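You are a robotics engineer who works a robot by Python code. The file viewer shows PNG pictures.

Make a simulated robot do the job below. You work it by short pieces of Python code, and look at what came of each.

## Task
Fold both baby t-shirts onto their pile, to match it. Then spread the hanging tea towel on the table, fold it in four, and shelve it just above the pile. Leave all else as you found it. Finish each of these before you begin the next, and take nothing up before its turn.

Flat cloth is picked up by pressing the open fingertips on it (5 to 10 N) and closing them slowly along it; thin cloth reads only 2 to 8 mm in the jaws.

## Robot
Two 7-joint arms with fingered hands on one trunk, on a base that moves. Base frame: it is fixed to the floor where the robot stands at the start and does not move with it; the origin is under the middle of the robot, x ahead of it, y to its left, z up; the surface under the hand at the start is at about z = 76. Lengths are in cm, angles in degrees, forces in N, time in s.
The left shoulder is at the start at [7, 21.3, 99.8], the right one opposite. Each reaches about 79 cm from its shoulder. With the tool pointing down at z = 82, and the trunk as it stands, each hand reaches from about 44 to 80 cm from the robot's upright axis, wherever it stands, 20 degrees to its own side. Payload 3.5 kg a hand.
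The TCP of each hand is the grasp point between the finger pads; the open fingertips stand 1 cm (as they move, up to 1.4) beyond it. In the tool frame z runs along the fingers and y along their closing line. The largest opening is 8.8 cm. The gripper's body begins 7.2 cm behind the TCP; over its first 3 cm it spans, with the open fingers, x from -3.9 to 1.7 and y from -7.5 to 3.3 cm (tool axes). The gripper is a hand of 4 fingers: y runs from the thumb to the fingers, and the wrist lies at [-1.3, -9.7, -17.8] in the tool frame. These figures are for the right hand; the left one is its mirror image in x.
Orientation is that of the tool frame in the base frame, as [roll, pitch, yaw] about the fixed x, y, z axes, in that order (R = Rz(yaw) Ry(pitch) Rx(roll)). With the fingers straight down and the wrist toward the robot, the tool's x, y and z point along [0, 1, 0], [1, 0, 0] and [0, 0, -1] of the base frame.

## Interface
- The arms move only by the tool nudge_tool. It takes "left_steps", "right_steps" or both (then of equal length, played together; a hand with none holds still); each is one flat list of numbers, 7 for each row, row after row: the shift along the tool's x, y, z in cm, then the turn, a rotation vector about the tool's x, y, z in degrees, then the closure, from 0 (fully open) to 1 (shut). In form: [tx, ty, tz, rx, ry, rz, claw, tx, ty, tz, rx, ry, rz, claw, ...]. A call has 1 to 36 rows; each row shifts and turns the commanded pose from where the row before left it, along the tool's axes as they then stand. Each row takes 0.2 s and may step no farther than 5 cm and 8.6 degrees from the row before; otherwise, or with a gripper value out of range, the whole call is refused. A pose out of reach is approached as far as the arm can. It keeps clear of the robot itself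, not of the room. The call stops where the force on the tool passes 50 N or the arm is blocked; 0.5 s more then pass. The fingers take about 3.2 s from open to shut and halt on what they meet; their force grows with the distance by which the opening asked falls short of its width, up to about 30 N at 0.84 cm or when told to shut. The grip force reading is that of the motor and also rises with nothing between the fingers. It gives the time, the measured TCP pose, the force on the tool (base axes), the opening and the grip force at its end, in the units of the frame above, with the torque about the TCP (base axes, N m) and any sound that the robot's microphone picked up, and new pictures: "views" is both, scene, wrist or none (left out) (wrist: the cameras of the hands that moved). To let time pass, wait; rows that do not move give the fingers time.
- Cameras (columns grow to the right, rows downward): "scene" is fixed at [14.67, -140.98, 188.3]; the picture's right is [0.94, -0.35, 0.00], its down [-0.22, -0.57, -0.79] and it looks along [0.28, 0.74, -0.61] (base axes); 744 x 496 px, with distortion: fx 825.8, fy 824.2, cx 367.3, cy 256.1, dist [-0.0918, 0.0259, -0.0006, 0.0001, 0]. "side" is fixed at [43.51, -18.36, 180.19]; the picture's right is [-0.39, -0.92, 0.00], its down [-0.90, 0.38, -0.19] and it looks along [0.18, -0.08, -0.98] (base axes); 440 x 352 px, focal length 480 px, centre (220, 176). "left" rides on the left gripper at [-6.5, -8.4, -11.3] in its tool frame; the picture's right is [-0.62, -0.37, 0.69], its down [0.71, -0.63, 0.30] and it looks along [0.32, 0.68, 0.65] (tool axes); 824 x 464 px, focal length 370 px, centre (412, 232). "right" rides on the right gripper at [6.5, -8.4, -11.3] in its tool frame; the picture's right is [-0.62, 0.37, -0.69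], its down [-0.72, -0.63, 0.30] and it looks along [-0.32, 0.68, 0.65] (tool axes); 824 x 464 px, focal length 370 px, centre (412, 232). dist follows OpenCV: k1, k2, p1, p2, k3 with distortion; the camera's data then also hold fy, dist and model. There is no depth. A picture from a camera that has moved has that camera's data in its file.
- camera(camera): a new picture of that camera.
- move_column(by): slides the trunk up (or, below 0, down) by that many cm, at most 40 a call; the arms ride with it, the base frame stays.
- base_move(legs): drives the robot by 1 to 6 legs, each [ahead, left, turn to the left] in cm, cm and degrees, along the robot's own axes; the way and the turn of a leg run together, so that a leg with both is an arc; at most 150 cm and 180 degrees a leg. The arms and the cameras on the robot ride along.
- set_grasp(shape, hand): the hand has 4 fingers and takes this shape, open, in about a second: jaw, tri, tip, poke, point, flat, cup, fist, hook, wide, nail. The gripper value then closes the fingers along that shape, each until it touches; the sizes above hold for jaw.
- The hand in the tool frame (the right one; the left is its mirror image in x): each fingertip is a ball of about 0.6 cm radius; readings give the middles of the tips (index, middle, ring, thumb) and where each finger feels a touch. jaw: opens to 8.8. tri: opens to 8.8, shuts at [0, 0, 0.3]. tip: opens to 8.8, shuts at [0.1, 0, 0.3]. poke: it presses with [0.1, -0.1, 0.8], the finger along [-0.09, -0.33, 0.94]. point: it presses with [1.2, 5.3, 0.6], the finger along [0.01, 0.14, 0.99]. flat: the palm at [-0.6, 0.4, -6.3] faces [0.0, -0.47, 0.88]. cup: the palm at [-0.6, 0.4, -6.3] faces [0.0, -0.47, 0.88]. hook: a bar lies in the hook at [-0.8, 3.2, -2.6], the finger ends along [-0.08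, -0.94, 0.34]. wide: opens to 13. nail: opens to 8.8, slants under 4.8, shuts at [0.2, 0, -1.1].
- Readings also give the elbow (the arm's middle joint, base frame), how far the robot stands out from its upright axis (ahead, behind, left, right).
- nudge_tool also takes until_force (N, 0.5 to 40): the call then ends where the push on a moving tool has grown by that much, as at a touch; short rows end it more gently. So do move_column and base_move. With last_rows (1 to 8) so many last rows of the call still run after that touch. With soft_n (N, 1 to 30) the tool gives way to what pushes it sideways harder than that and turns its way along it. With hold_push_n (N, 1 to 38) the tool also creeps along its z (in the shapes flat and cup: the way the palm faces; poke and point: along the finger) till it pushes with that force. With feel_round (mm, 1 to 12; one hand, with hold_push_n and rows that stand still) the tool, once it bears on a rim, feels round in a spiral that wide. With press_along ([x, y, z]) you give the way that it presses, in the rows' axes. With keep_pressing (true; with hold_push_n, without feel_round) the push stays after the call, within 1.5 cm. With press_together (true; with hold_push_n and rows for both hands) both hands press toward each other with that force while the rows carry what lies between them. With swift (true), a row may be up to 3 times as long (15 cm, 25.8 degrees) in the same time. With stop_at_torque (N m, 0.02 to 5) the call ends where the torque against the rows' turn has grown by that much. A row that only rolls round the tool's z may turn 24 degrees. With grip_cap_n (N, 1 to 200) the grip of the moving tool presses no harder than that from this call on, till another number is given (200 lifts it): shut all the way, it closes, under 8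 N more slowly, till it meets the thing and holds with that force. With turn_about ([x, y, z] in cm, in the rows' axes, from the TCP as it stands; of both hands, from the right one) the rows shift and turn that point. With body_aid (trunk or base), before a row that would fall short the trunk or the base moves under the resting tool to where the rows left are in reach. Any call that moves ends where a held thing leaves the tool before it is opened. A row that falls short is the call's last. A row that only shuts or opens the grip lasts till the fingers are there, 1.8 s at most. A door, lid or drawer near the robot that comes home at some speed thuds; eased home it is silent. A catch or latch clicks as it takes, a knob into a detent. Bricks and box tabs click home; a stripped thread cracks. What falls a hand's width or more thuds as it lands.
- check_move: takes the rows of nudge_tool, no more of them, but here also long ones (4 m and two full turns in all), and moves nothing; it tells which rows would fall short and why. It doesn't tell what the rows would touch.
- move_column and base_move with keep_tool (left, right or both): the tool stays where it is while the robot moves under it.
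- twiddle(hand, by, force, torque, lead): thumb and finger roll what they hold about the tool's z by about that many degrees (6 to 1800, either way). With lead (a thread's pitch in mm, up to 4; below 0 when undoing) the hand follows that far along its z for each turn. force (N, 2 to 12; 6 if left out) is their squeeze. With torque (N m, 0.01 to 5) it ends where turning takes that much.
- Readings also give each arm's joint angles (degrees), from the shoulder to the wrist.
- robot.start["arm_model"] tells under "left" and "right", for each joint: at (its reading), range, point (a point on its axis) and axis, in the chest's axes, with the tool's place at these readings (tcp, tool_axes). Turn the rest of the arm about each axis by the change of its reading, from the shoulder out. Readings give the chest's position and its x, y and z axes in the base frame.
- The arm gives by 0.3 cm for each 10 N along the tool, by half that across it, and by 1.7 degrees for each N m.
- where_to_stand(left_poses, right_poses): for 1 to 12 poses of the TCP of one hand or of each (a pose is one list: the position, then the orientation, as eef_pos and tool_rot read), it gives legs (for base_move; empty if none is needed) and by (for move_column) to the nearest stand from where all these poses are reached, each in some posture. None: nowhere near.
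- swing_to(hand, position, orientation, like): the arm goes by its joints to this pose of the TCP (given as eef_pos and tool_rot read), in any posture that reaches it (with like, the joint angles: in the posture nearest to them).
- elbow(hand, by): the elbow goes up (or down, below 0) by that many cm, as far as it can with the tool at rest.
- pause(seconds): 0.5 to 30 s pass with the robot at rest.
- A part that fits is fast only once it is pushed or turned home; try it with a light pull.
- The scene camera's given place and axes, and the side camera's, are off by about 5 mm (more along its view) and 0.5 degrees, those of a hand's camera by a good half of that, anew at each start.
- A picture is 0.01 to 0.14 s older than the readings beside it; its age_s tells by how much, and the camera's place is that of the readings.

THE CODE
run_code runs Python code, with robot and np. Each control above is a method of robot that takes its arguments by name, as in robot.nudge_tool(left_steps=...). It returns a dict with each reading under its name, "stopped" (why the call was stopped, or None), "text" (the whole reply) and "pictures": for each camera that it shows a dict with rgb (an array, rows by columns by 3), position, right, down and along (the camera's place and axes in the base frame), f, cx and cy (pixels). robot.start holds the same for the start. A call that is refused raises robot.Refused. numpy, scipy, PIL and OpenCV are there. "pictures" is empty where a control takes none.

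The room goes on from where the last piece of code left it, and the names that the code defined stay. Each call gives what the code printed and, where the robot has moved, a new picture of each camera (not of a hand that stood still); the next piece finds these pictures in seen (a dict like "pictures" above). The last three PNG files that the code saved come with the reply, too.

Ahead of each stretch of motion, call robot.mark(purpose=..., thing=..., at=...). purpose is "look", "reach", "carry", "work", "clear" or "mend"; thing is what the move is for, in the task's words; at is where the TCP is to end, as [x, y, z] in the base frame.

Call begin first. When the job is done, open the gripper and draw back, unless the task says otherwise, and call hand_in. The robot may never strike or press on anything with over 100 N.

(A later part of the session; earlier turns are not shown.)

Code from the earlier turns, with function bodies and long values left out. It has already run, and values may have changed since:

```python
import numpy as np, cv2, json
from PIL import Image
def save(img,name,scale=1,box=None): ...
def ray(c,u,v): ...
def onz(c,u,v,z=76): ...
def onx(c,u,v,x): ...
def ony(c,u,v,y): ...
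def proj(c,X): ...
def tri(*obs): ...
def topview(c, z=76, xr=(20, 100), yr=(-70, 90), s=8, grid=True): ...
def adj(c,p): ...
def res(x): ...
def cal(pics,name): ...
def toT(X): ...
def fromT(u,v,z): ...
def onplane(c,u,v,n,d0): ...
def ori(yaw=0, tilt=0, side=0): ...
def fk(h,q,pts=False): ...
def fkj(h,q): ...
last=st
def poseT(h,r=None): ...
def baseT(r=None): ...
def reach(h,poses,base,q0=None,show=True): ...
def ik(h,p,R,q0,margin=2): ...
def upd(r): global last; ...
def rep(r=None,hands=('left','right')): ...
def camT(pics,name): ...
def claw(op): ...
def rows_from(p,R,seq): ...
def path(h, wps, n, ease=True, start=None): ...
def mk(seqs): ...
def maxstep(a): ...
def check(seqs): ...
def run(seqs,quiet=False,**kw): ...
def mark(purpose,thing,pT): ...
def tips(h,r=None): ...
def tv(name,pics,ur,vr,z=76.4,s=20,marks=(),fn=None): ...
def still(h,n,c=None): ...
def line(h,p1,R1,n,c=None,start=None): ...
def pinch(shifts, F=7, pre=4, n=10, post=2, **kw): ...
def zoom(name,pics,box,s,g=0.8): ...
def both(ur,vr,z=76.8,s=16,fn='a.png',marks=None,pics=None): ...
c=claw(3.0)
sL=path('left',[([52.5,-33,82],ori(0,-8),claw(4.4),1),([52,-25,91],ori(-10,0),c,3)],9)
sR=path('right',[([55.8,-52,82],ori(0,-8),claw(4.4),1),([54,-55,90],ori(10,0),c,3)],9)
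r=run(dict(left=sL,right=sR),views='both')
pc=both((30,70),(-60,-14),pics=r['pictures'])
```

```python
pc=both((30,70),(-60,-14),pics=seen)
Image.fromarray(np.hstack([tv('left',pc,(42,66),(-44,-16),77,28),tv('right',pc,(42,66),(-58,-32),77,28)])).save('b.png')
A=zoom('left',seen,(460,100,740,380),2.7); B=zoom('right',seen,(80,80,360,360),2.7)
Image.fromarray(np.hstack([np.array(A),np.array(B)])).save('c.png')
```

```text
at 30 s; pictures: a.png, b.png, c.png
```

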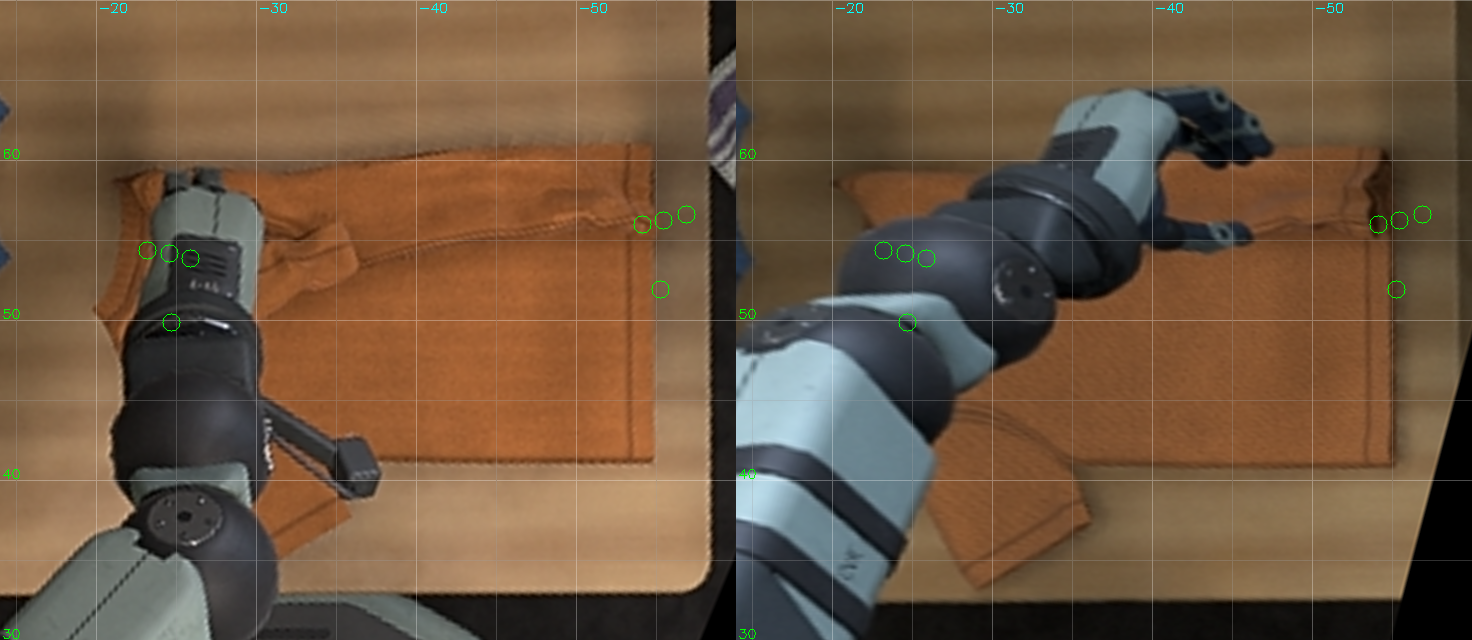

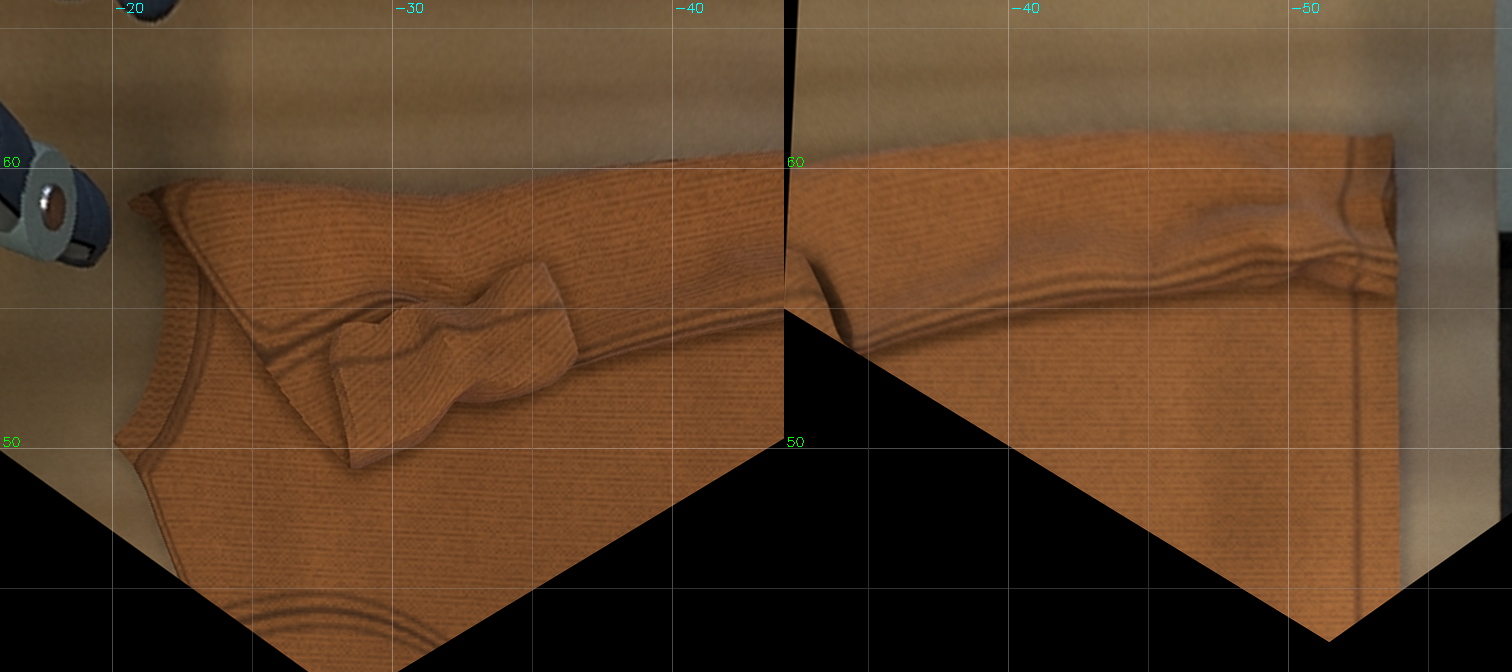

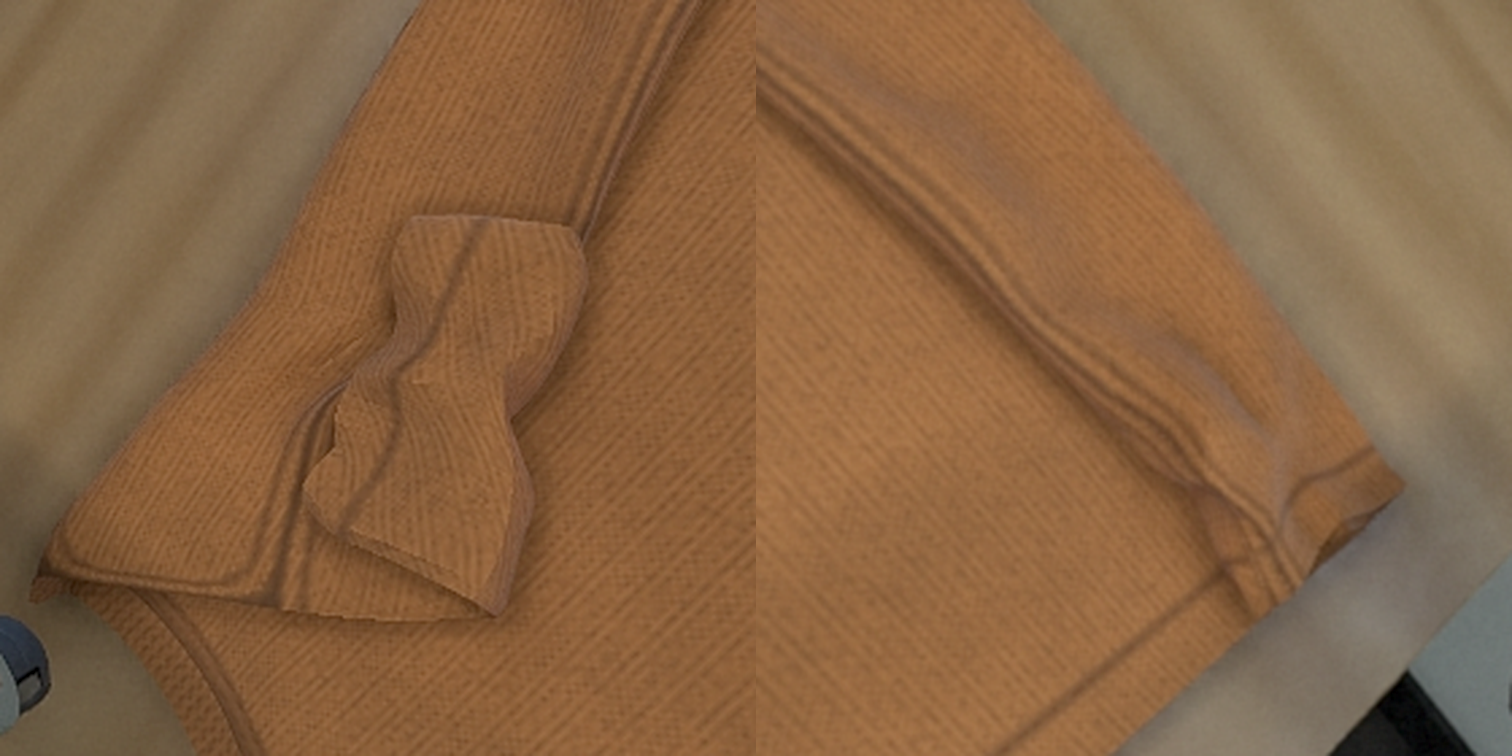

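```python
mark('mend','orange baby t-shirt',[51.6,-31.2,77.8])
c=claw(3.9)
sL=path('left',[([51.5,-30.8,81.5],ori(0,0),c,3),([51.5,-31.2,77.8],ori(0,0),c,5)],11)
r=run(dict(left=sL))
sL=line('left',[53.1,-31.2,77.8],ori(0,0),9,c=1.0); sL+= [sL[-1]]*2
r=run(dict(left=sL))
print(r['left_fingertips'])
sL=path('left',[([54.5,-31.2,81],ori(0,0),1,1),([58,-31,83],ori(0,0),1,2),([62,-30.8,83.3],ori(0,0),1,3)],10)
r=run(dict(left=sL))
pc=both((30,70),(-60,-14))
```

```text
t 32.5 stopped None base [  2.3 -40.9   1.1  99.6]
  left [ 51.55 -31.12  77.82] z [-0. -0. -1.] y [ 1. -0.  0.] F [-0.4, 0.0, 0.6] open 3.77 grip 0.1 q [134, 10, 39, 119, 41, 16, 8]
t 35.2 stopped None base [  2.3 -40.9   1.1  99.6]
  left [ 53.02 -31.23  77.77] z [-0. -0. -1.] y [ 1.  0. -0.] F [-0.7, 0.0, 0.3] open 0.46 grip 30.3 q [132, 9, 38, 115, 40, 14, 7]
[[-0.5, 1.18, 0.4], [1.01, 0.58, 0.21], [2.24, 0.28, 0.1], [-0.31, 0.12, -0.21]]
t 37.7 stopped None base [  2.3 -40.9   1.1  99.7]
  left [ 61.98 -30.86  83.32] z [-0. -0. -1.] y [ 1.  0. -0.] F [-0.7, 0.2, -0.1] open 0.1 grip 30.1 q [132, 8, 38, 92, 38, -2, -7]
at 38 s; pictures: scene, left, side, a.png
```

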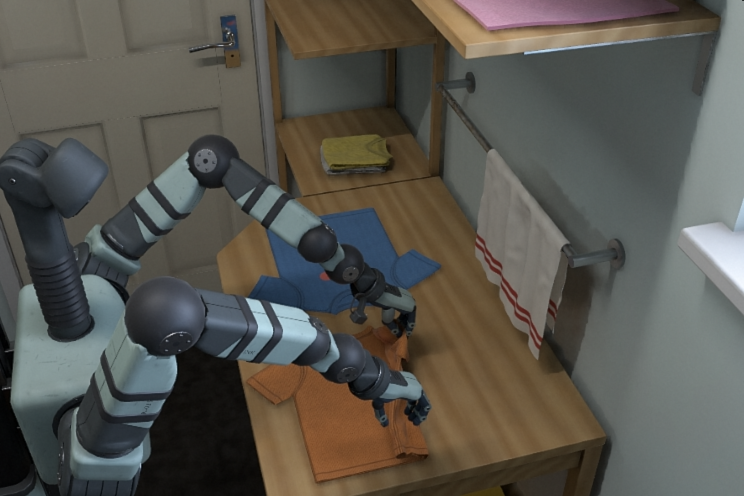

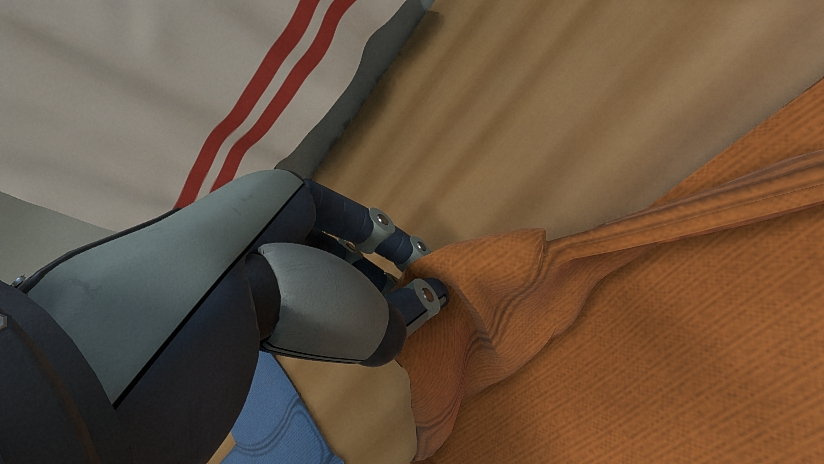

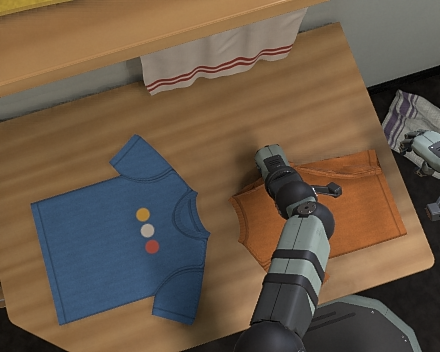

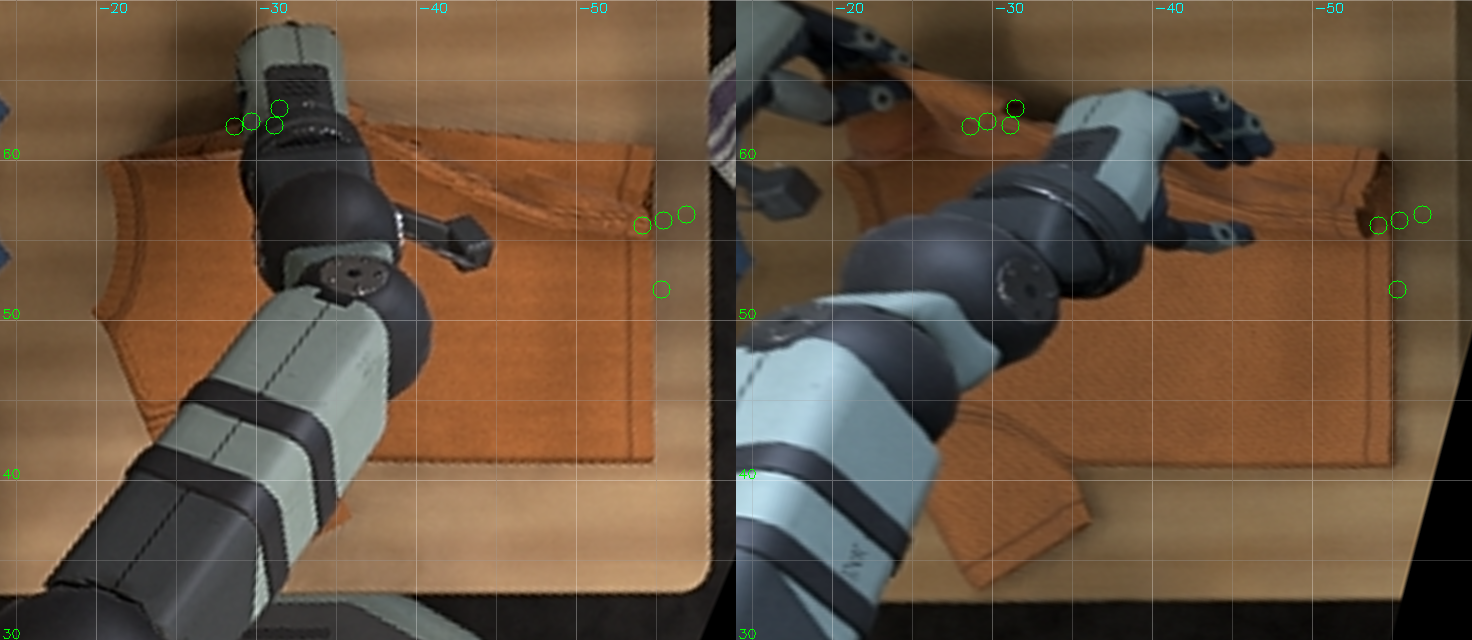

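```python
mark('mend','orange baby t-shirt',[56.6,-31,78.9])
sL=path('left',[([65.5,-30.5,82.0],ori(0,5),1,1),([62,-30.6,82.2],ori(0,15),1,2),([58.7,-30.8,80.8],ori(3,25),1,3),([56.8,-31,79.0],ori(5,30),1,4)],15)
r=run(dict(left=sL))
pc=both((30,70),(-60,-14))
```

```text
t 41.5 stopped None base [  2.3 -40.9   1.1  99.7]
  left [ 56.86 -31.06  79.06] z [ 0.5   0.05 -0.86] y [0.86 0.07 0.5 ] F [-0.3, 0.4, 0.1] open 0.06 grip 29.6 q [124, -5, 37, 118, 66, 49, 40]
at 42 s; pictures: scene, left, side, a.png
```

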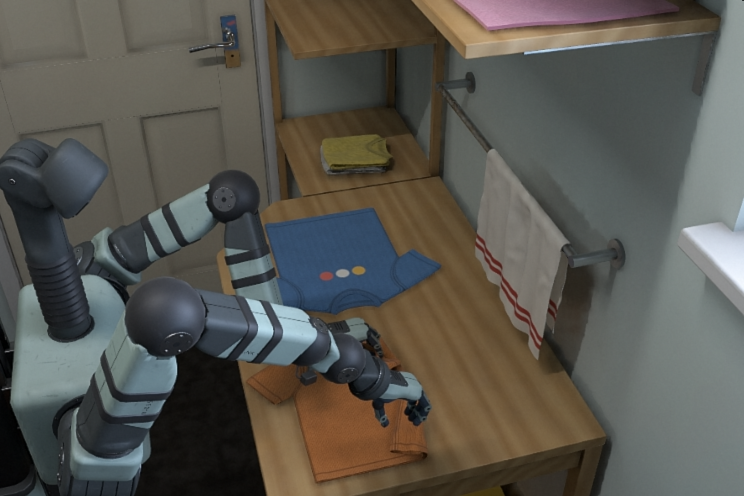

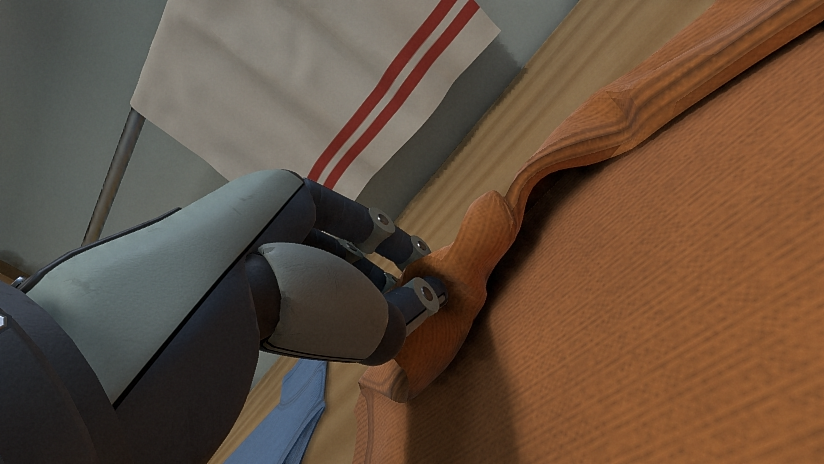

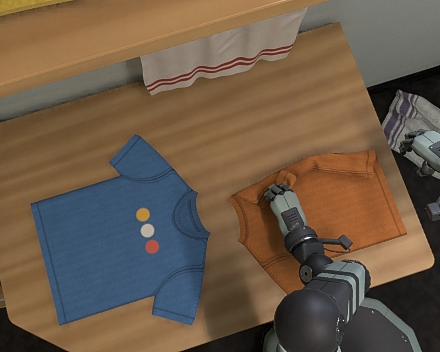

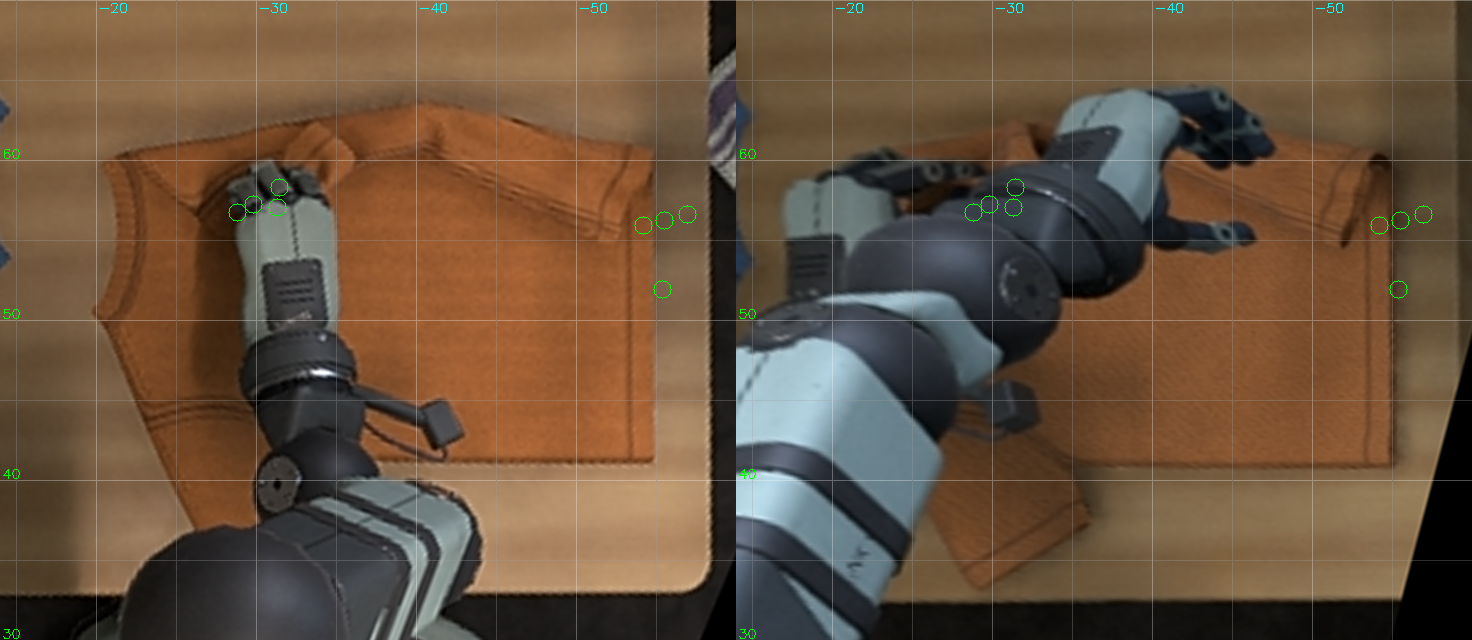

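```python
mark('mend','orange baby t-shirt',[54.8,-29.6,79])
sL=path('left',[([55.6,-30,79.6],ori(5,30),1,1),([54.8,-29.6,79.0],ori(5,30),1,2)],6)
r=run(dict(left=sL))
pc=both((30,70),(-60,-14))
```

```text
t 43.0 stopped None base [  2.3 -40.9   1.1  99.7]
  left [ 54.86 -29.56  78.94] z [ 0.5   0.04 -0.87] y [0.86 0.08 0.5 ] F [-0.1, 0.0, 0.6] open 0.05 grip 29.7 q [124, -5, 36, 124, 70, 51, 48]
at 43 s; pictures: scene, left, side, a.png
```

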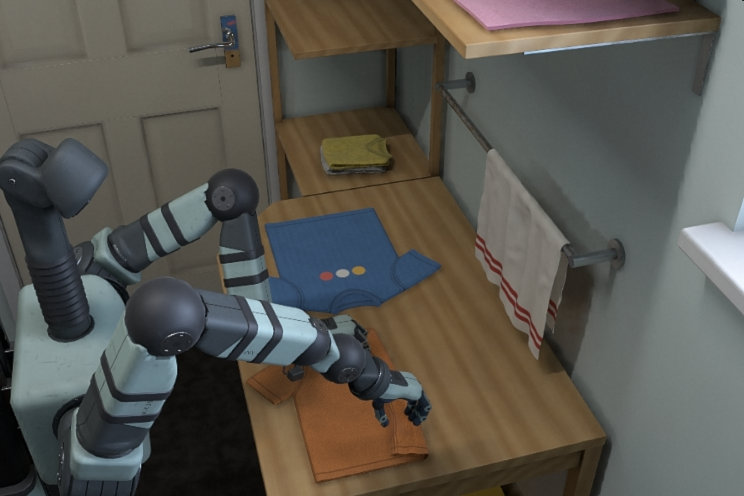

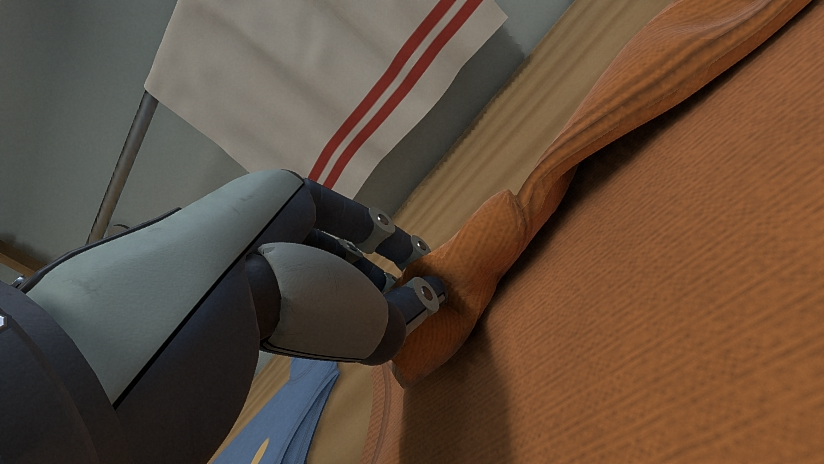

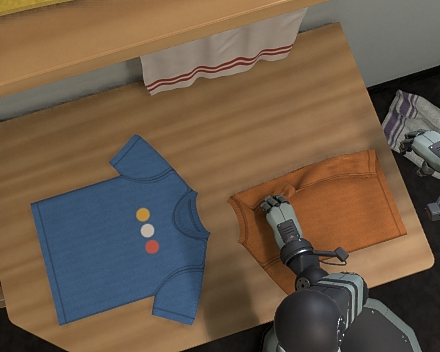

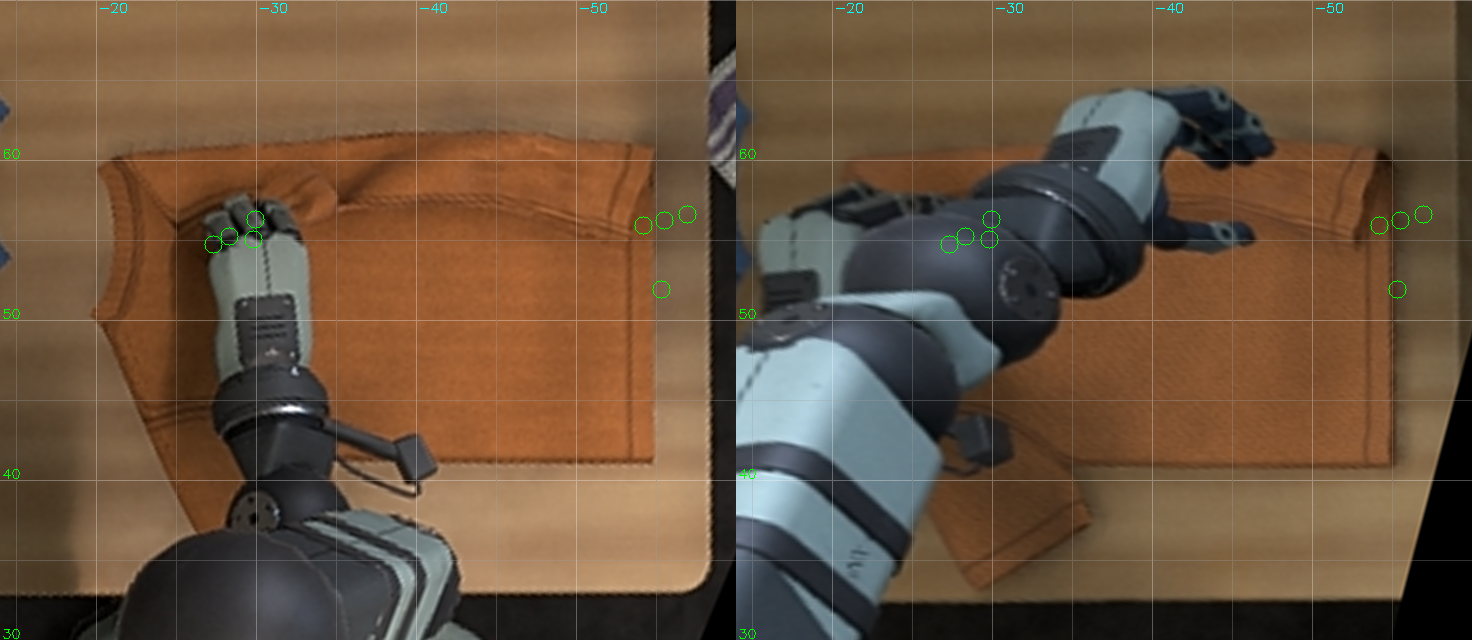

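```python
mark('clear','orange baby t-shirt',[53,-29.6,85])
sL=path('left',[([54.6,-29.6,79.4],ori(5,18),claw(3.0),5),([53,-29.6,85],ori(8,0),claw(2.6),9)],9,ease=False)
r=run(dict(left=sL))
mark('reach','orange baby t-shirt',[36.6,-32,77.4])
r=upd(robot.base_move(legs=[[-7,0,0]])); rep()
sL=path('left',[([36.8,-32.0,80.3],ori(26,0),claw(2.3))],9)
sR=path('right',[([42.6,-51.8,80.3],ori(0,0),claw(2.3))],9)
check(dict(left=sL,right=sR))
r=run(dict(left=sL,right=sR),views='wrist')
def hv(ur,vrL,vrR,z=76.4,s=28,pics=None,fn='b.png'):
    pics=pics or last['pictures']
    ims=[]
    if vrL: ims.append(tv('left',pics,ur,vrL,z,s,list(tips('left'))))
    if vrR: ims.append(tv('right',pics,ur,vrR,z,s,list(tips('right'))))
    Image.fromarray(np.hstack(ims)).save(fn)
hv((30,56),(-45,-22),(-59,-36))
pc=both((30,70),(-60,-14))
```

```text
t 45.2 stopped None base [  2.3 -40.9   1.1  99.6]
  left [ 52.9  -29.52  85.1 ] z [ 0.01 -0.   -1.  ] y [0.99 0.14 0.01] F [-0.4, 0.2, -0.1] open 2.47 grip 0.1 q [140, 14, 46, 116, 52, 4, 11]
t 46.9 stopped None base [ -4.4 -40.8   1.   99.6]
  left [ 46.07 -29.5   84.98] z [ 0.  0. -1.] y [0.99 0.14 0.  ] F [-0.6, -0.1, 0.2] open 2.48 grip 0.2 q [140, 14, 46, 116, 52, 4, 11]
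  right [ 47.12 -54.97  89.89] z [-0.01 -0.   -1.  ] y [ 0.98  0.18 -0.01] F [0.2, -0.1, 0.1] open 2.95 grip 0.0 q [160, 7, 14, 116, 10, -8, -8]
{'left_steps': (np.float64(1.48), np.float64(2.47)), 'right_steps': (np.float64(1.53), np.float64(1.41))}
every row is in reach
left fingertips at the last pose, as now bent (base frame): [[35.6, -35.0, 80.0], [35.1, -33.7, 80.0], [34.7, -32.4, 80.2], [31.7, -36.0, 80.0]]
right fingertips at the last pose, as now bent (base frame): [[39.8, -55.2, 80.0], [39.6, -56.5, 80.0], [39.6, -57.9, 80.3], [35.5, -55.3, 80.0]]
t 49.0 stopped None base [ -4.4 -40.8   1.   99.6]
  left [ 36.63 -31.96  80.31] z [-0. -0. -1.] y [ 0.9   0.44 -0.  ] F [-0.2, -0.1, 0.4] open 2.41 grip 0.1 q [139, -2, 53, 130, 64, 2, 55]
  right [ 42.53 -51.78  80.37] z [ 0. -0. -1.] y [ 1.  0. -0.] F [0.3, -0.2, 0.0] open 2.33 grip 0.0 q [150, -4, 20, 127, 18, 12, 16]
at 49 s; pictures: scene, right, left, side, b.png, a.png
```

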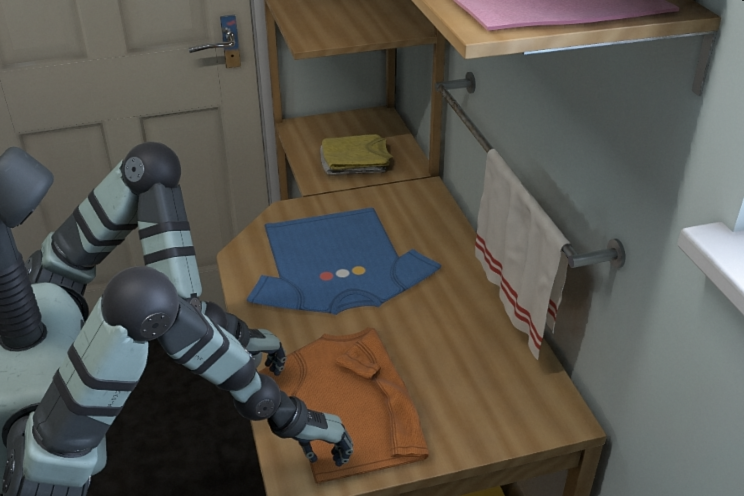

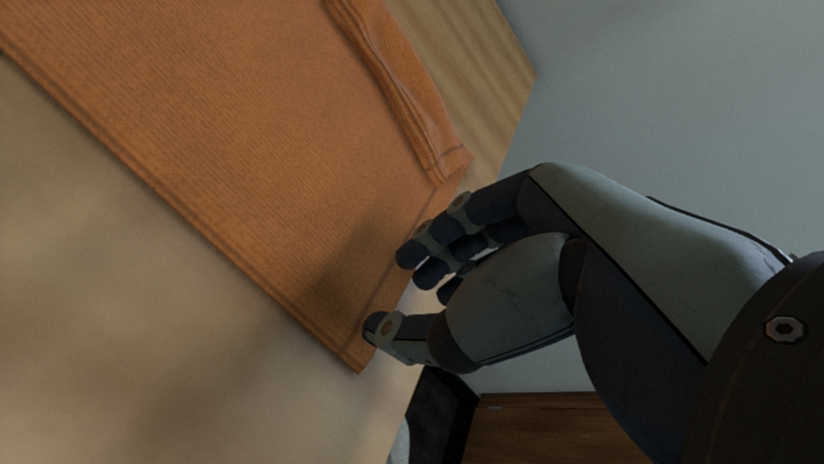

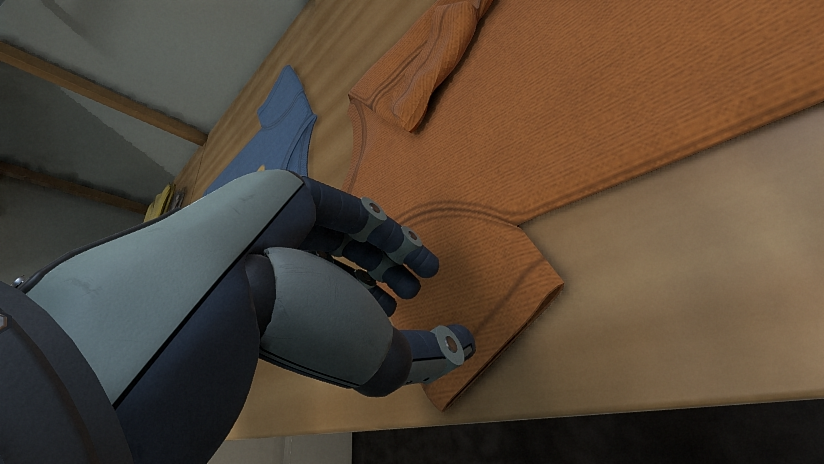

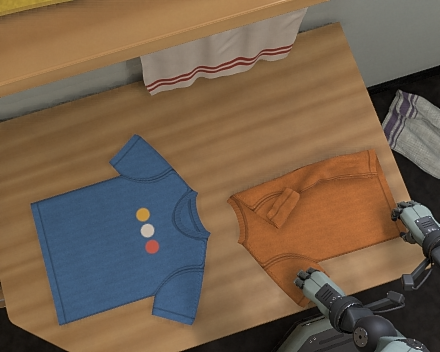

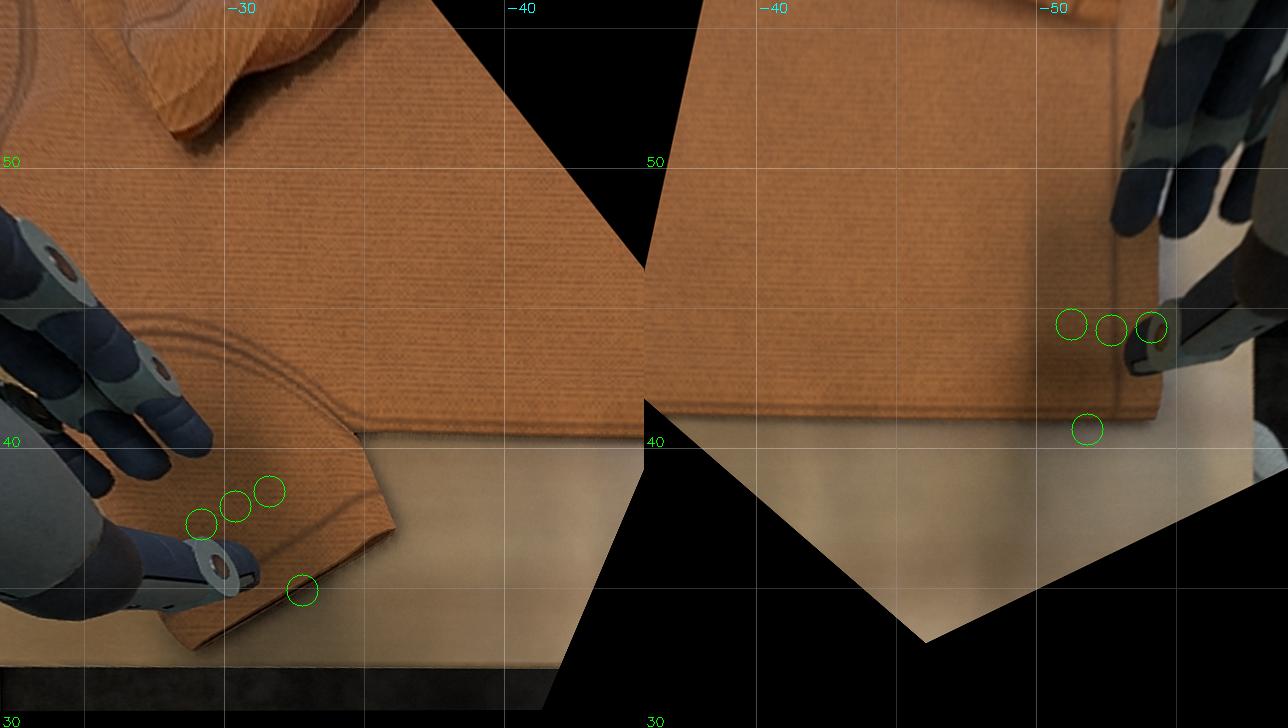

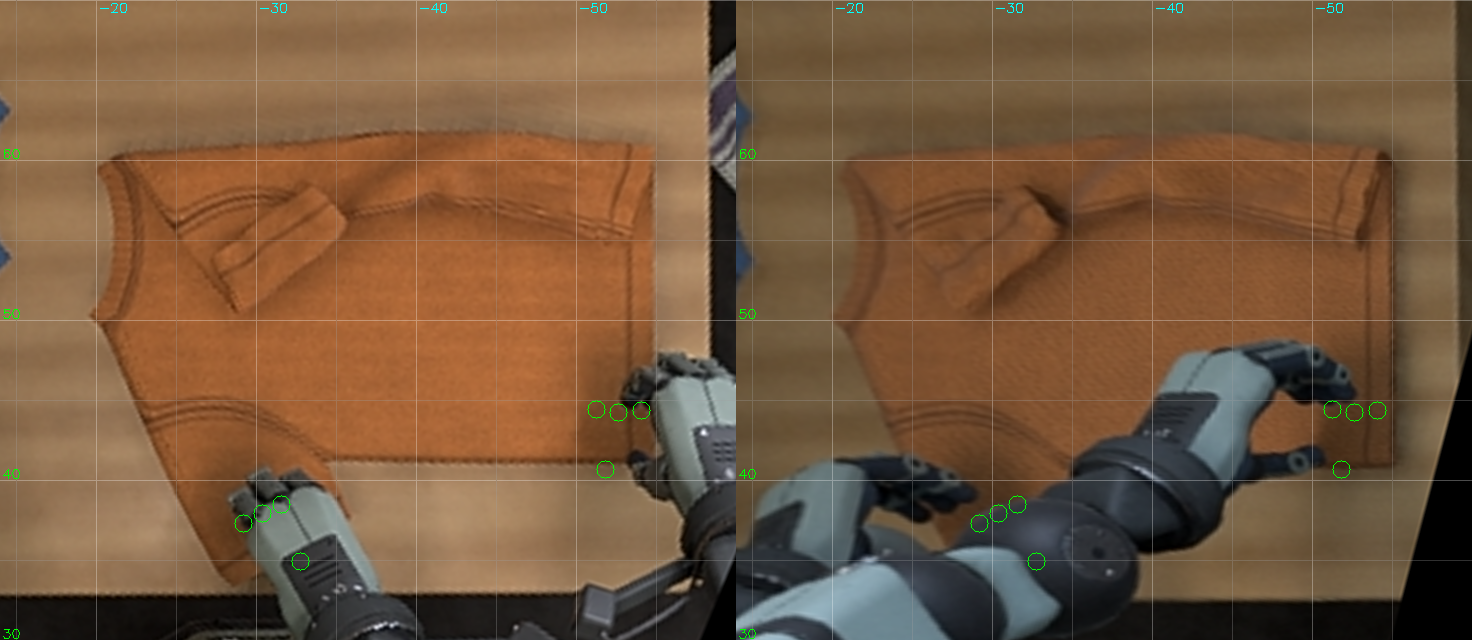

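```python
r=run(dict(left=line('left',[36.2,-32.25,76.9],ori(26),7),right=line('right',[42.4,-51.7,76.9],ori(0),7)),until_force=3)
r=pinch(dict(left=0.9,right=0.9),F=6,pre=3,n=7,post=2,views='wrist')
print(r['left_fingertips'],r['right_fingertips'])
def grips(pics=None,fn='c.png',hands=('left','right')):
    pics=pics or last['pictures']; ims=[]
    if 'left' in hands: ims.append(np.array(zoom('left',pics,(330,170,600,440),2.7,0.7)))
    if 'right' in hands: ims.append(np.array(zoom('right',pics,(240,150,510,420),2.7,0.7)))
    Image.fromarray(np.hstack(ims)).save(fn)
grips()
pc=both((30,70),(-60,-14))
```

```text
t 51.2 stopped stopped in row 7 (right hand): the force on the tool changed by as much as was asked; the commanded pose now lies on the row's line, as far along as the tool got base [ -4.4 -40.8   1.   99.6]
  left [ 36.35 -32.27  77.24] z [-0. -0. -1.] y [ 0.9   0.44 -0.  ] F [-0.3, 0.3, -0.1] open 2.32 grip 0.0 q [135, -5, 51, 129, 64, 6, 58]
  right [ 42.5  -51.76  77.3 ] z [ 0. -0. -1.] y [ 1.  0. -0.] F [0.5, -0.2, 0.8] open 2.32 grip 0.0 q [145, -5, 20, 127, 18, 18, 18]
t 54.1 stopped None base [ -4.4 -40.8   1.   99.6]
  left [ 37.14 -31.86  77.04] z [ 0.01 -0.   -1.  ] y [0.9  0.44 0.01] F [-2.0, 0.3, 7.2] open 0.52 grip 30.4 q [134, -5, 49, 128, 63, 8, 57]
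  right [ 43.29 -51.74  77.22] z [ 0. -0. -1.] y [ 1. -0.  0.] F [-0.5, 0.0, 7.2] open 0.17 grip 30.2 q [144, -5, 19, 125, 18, 17, 16]
[[-0.53, 0.85, 0.29], [0.92, 0.6, 0.15], [2.24, 0.32, -0.01], [-0.05, 0.17, -0.15]] [[0.48, 0.6, 0.32], [-1.0, 0.61, 0.15], [-2.34, 0.24, 0.01], [-0.06, -0.2, -0.06]]
at 54 s; pictures: scene, right, left, side, c.png, a.png
```

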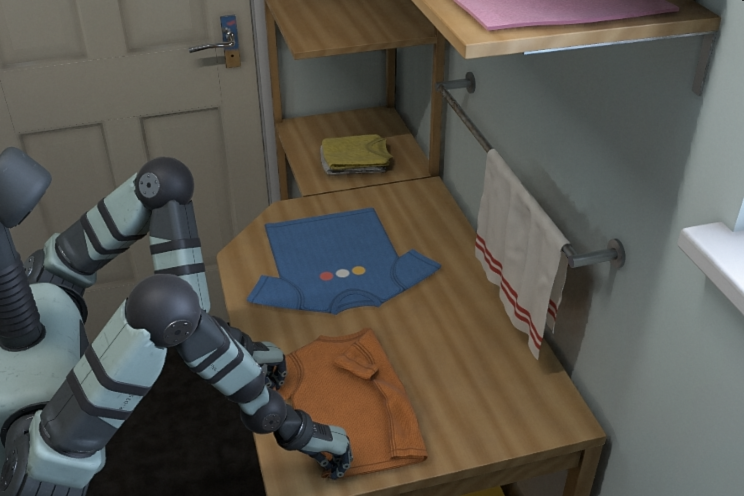

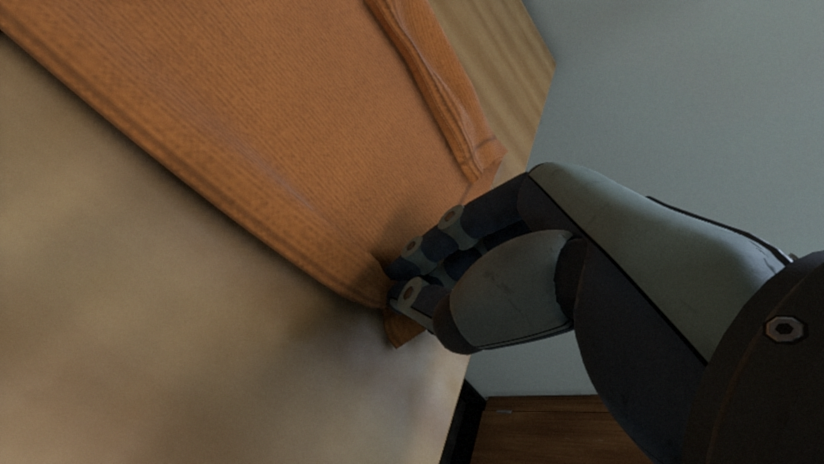

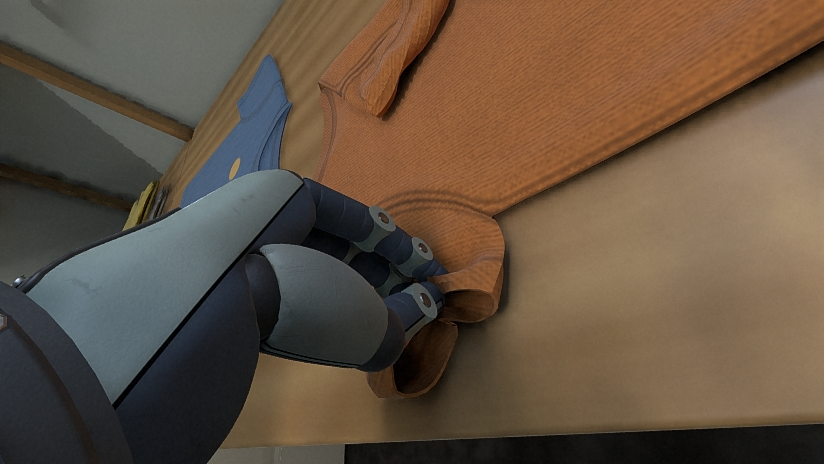

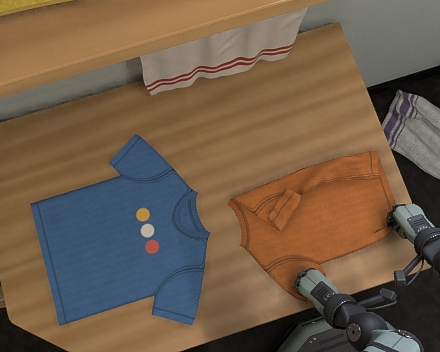

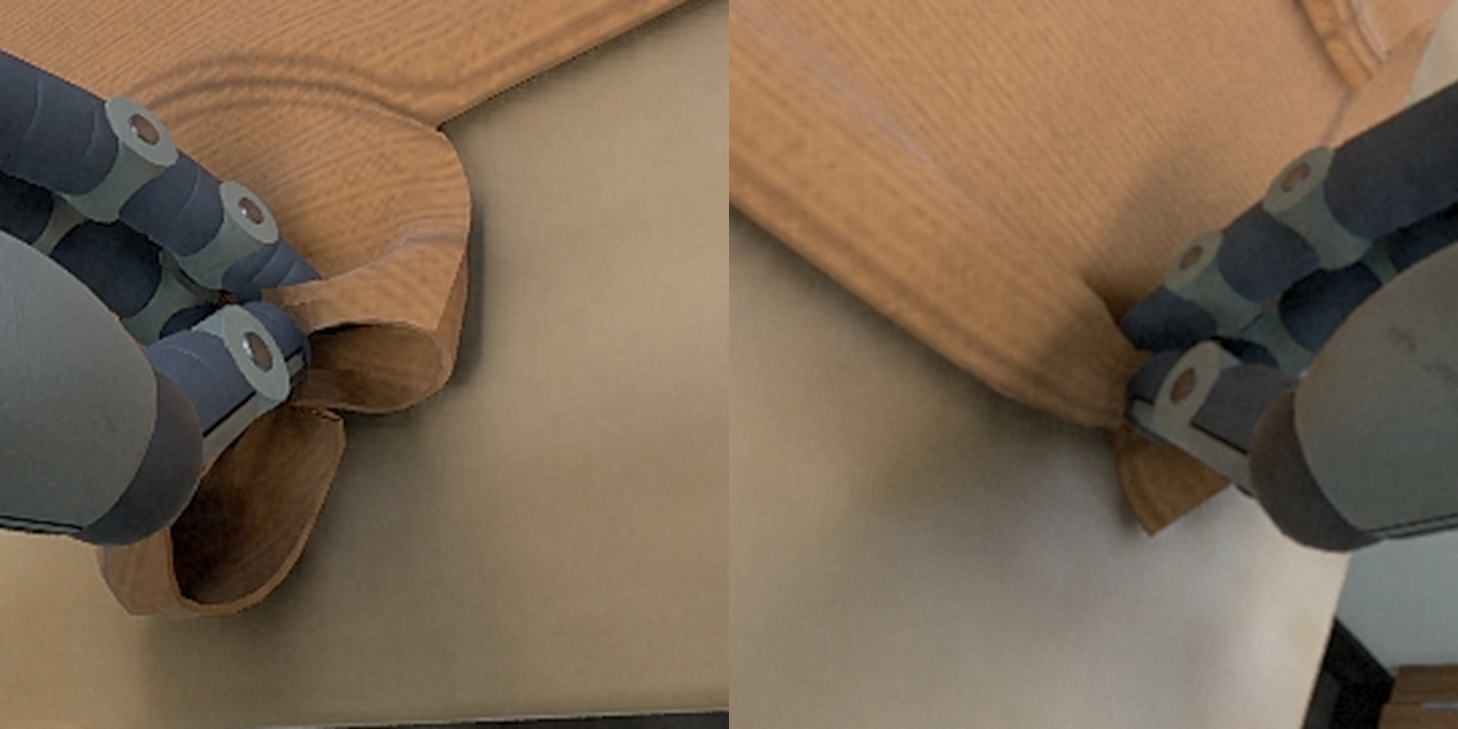

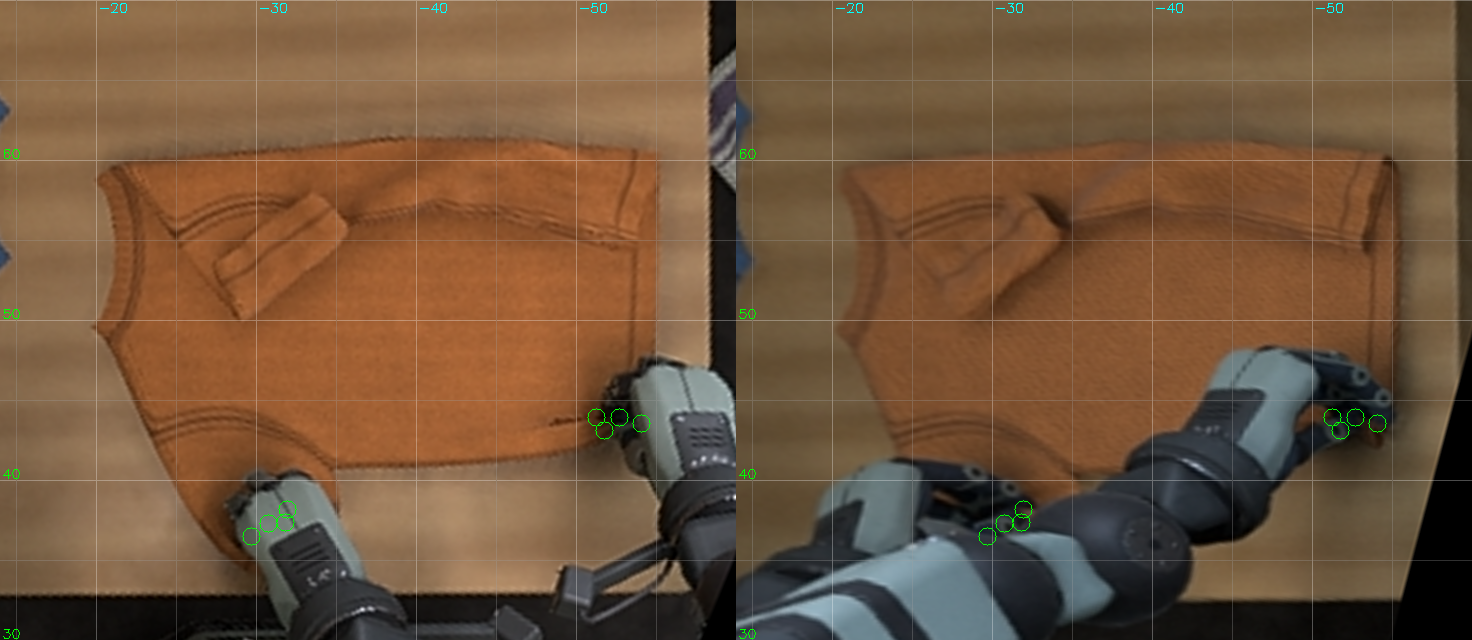

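```python
mark('work','orange baby t-shirt',[54.2,-31.8,79.9])
sL=path('left',[([38.6,-31.8,81.3],ori(20,-5),1,1),([45.5,-31.6,85.0],ori(4,-18),1,2),([51.3,-31.6,83.3],ori(-8,-28),1,3),([54.0,-31.6,80.0],ori(-14,-35),1,4)],18)
sR=path('right',[([43.6,-51.8,78.9],ori(0,-5),1,1),([45.6,-51.8,80.2],ori(0,-18),1,2),([47.5,-51.8,79.8],ori(0,-28),1,3),([48.5,-51.8,78.9],ori(0,-35),1,4)],18)
check(dict(left=sL,right=sR))
r=run(dict(left=sL,right=sR),views='wrist')
grips()
pc=both((30,70),(-60,-14))
```

```text
{'left_steps': (np.float64(2.53), np.float64(5.7)), 'right_steps': (np.float64(0.77), np.float64(3.6))}
every row is in reach
left fingertips at the last pose, as now bent (base frame): [[51.2, -37.2, 78.9], [51.6, -35.7, 79.1], [51.8, -34.3, 79.4], [51.2, -36.5, 79.7]]
right fingertips at the last pose, as now bent (base frame): [[44.0, -55.5, 77.9], [43.8, -57.0, 78.1], [43.6, -58.3, 78.4], [43.4, -56.1, 78.6]]
t 58.8 stopped None base [ -4.4 -40.8   1.   99.6]
  left [ 54.06 -31.57  79.63] z [-0.56  0.14 -0.82] y [ 0.79 -0.2  -0.58] F [-0.4, -0.4, -0.1] open 0.0 grip 29.5 q [113, -9, 23, 46, 38, -61, -32]
  right [ 48.57 -51.8   78.51] z [-0.57 -0.   -0.82] y [ 0.82  0.   -0.58] F [-0.1, -0.2, 0.5] open 0.0 grip 29.9 q [129, -4, 14, 80, 14, -46, 2]
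at 60 s; pictures: scene, right, left, side, c.png, a.png
```

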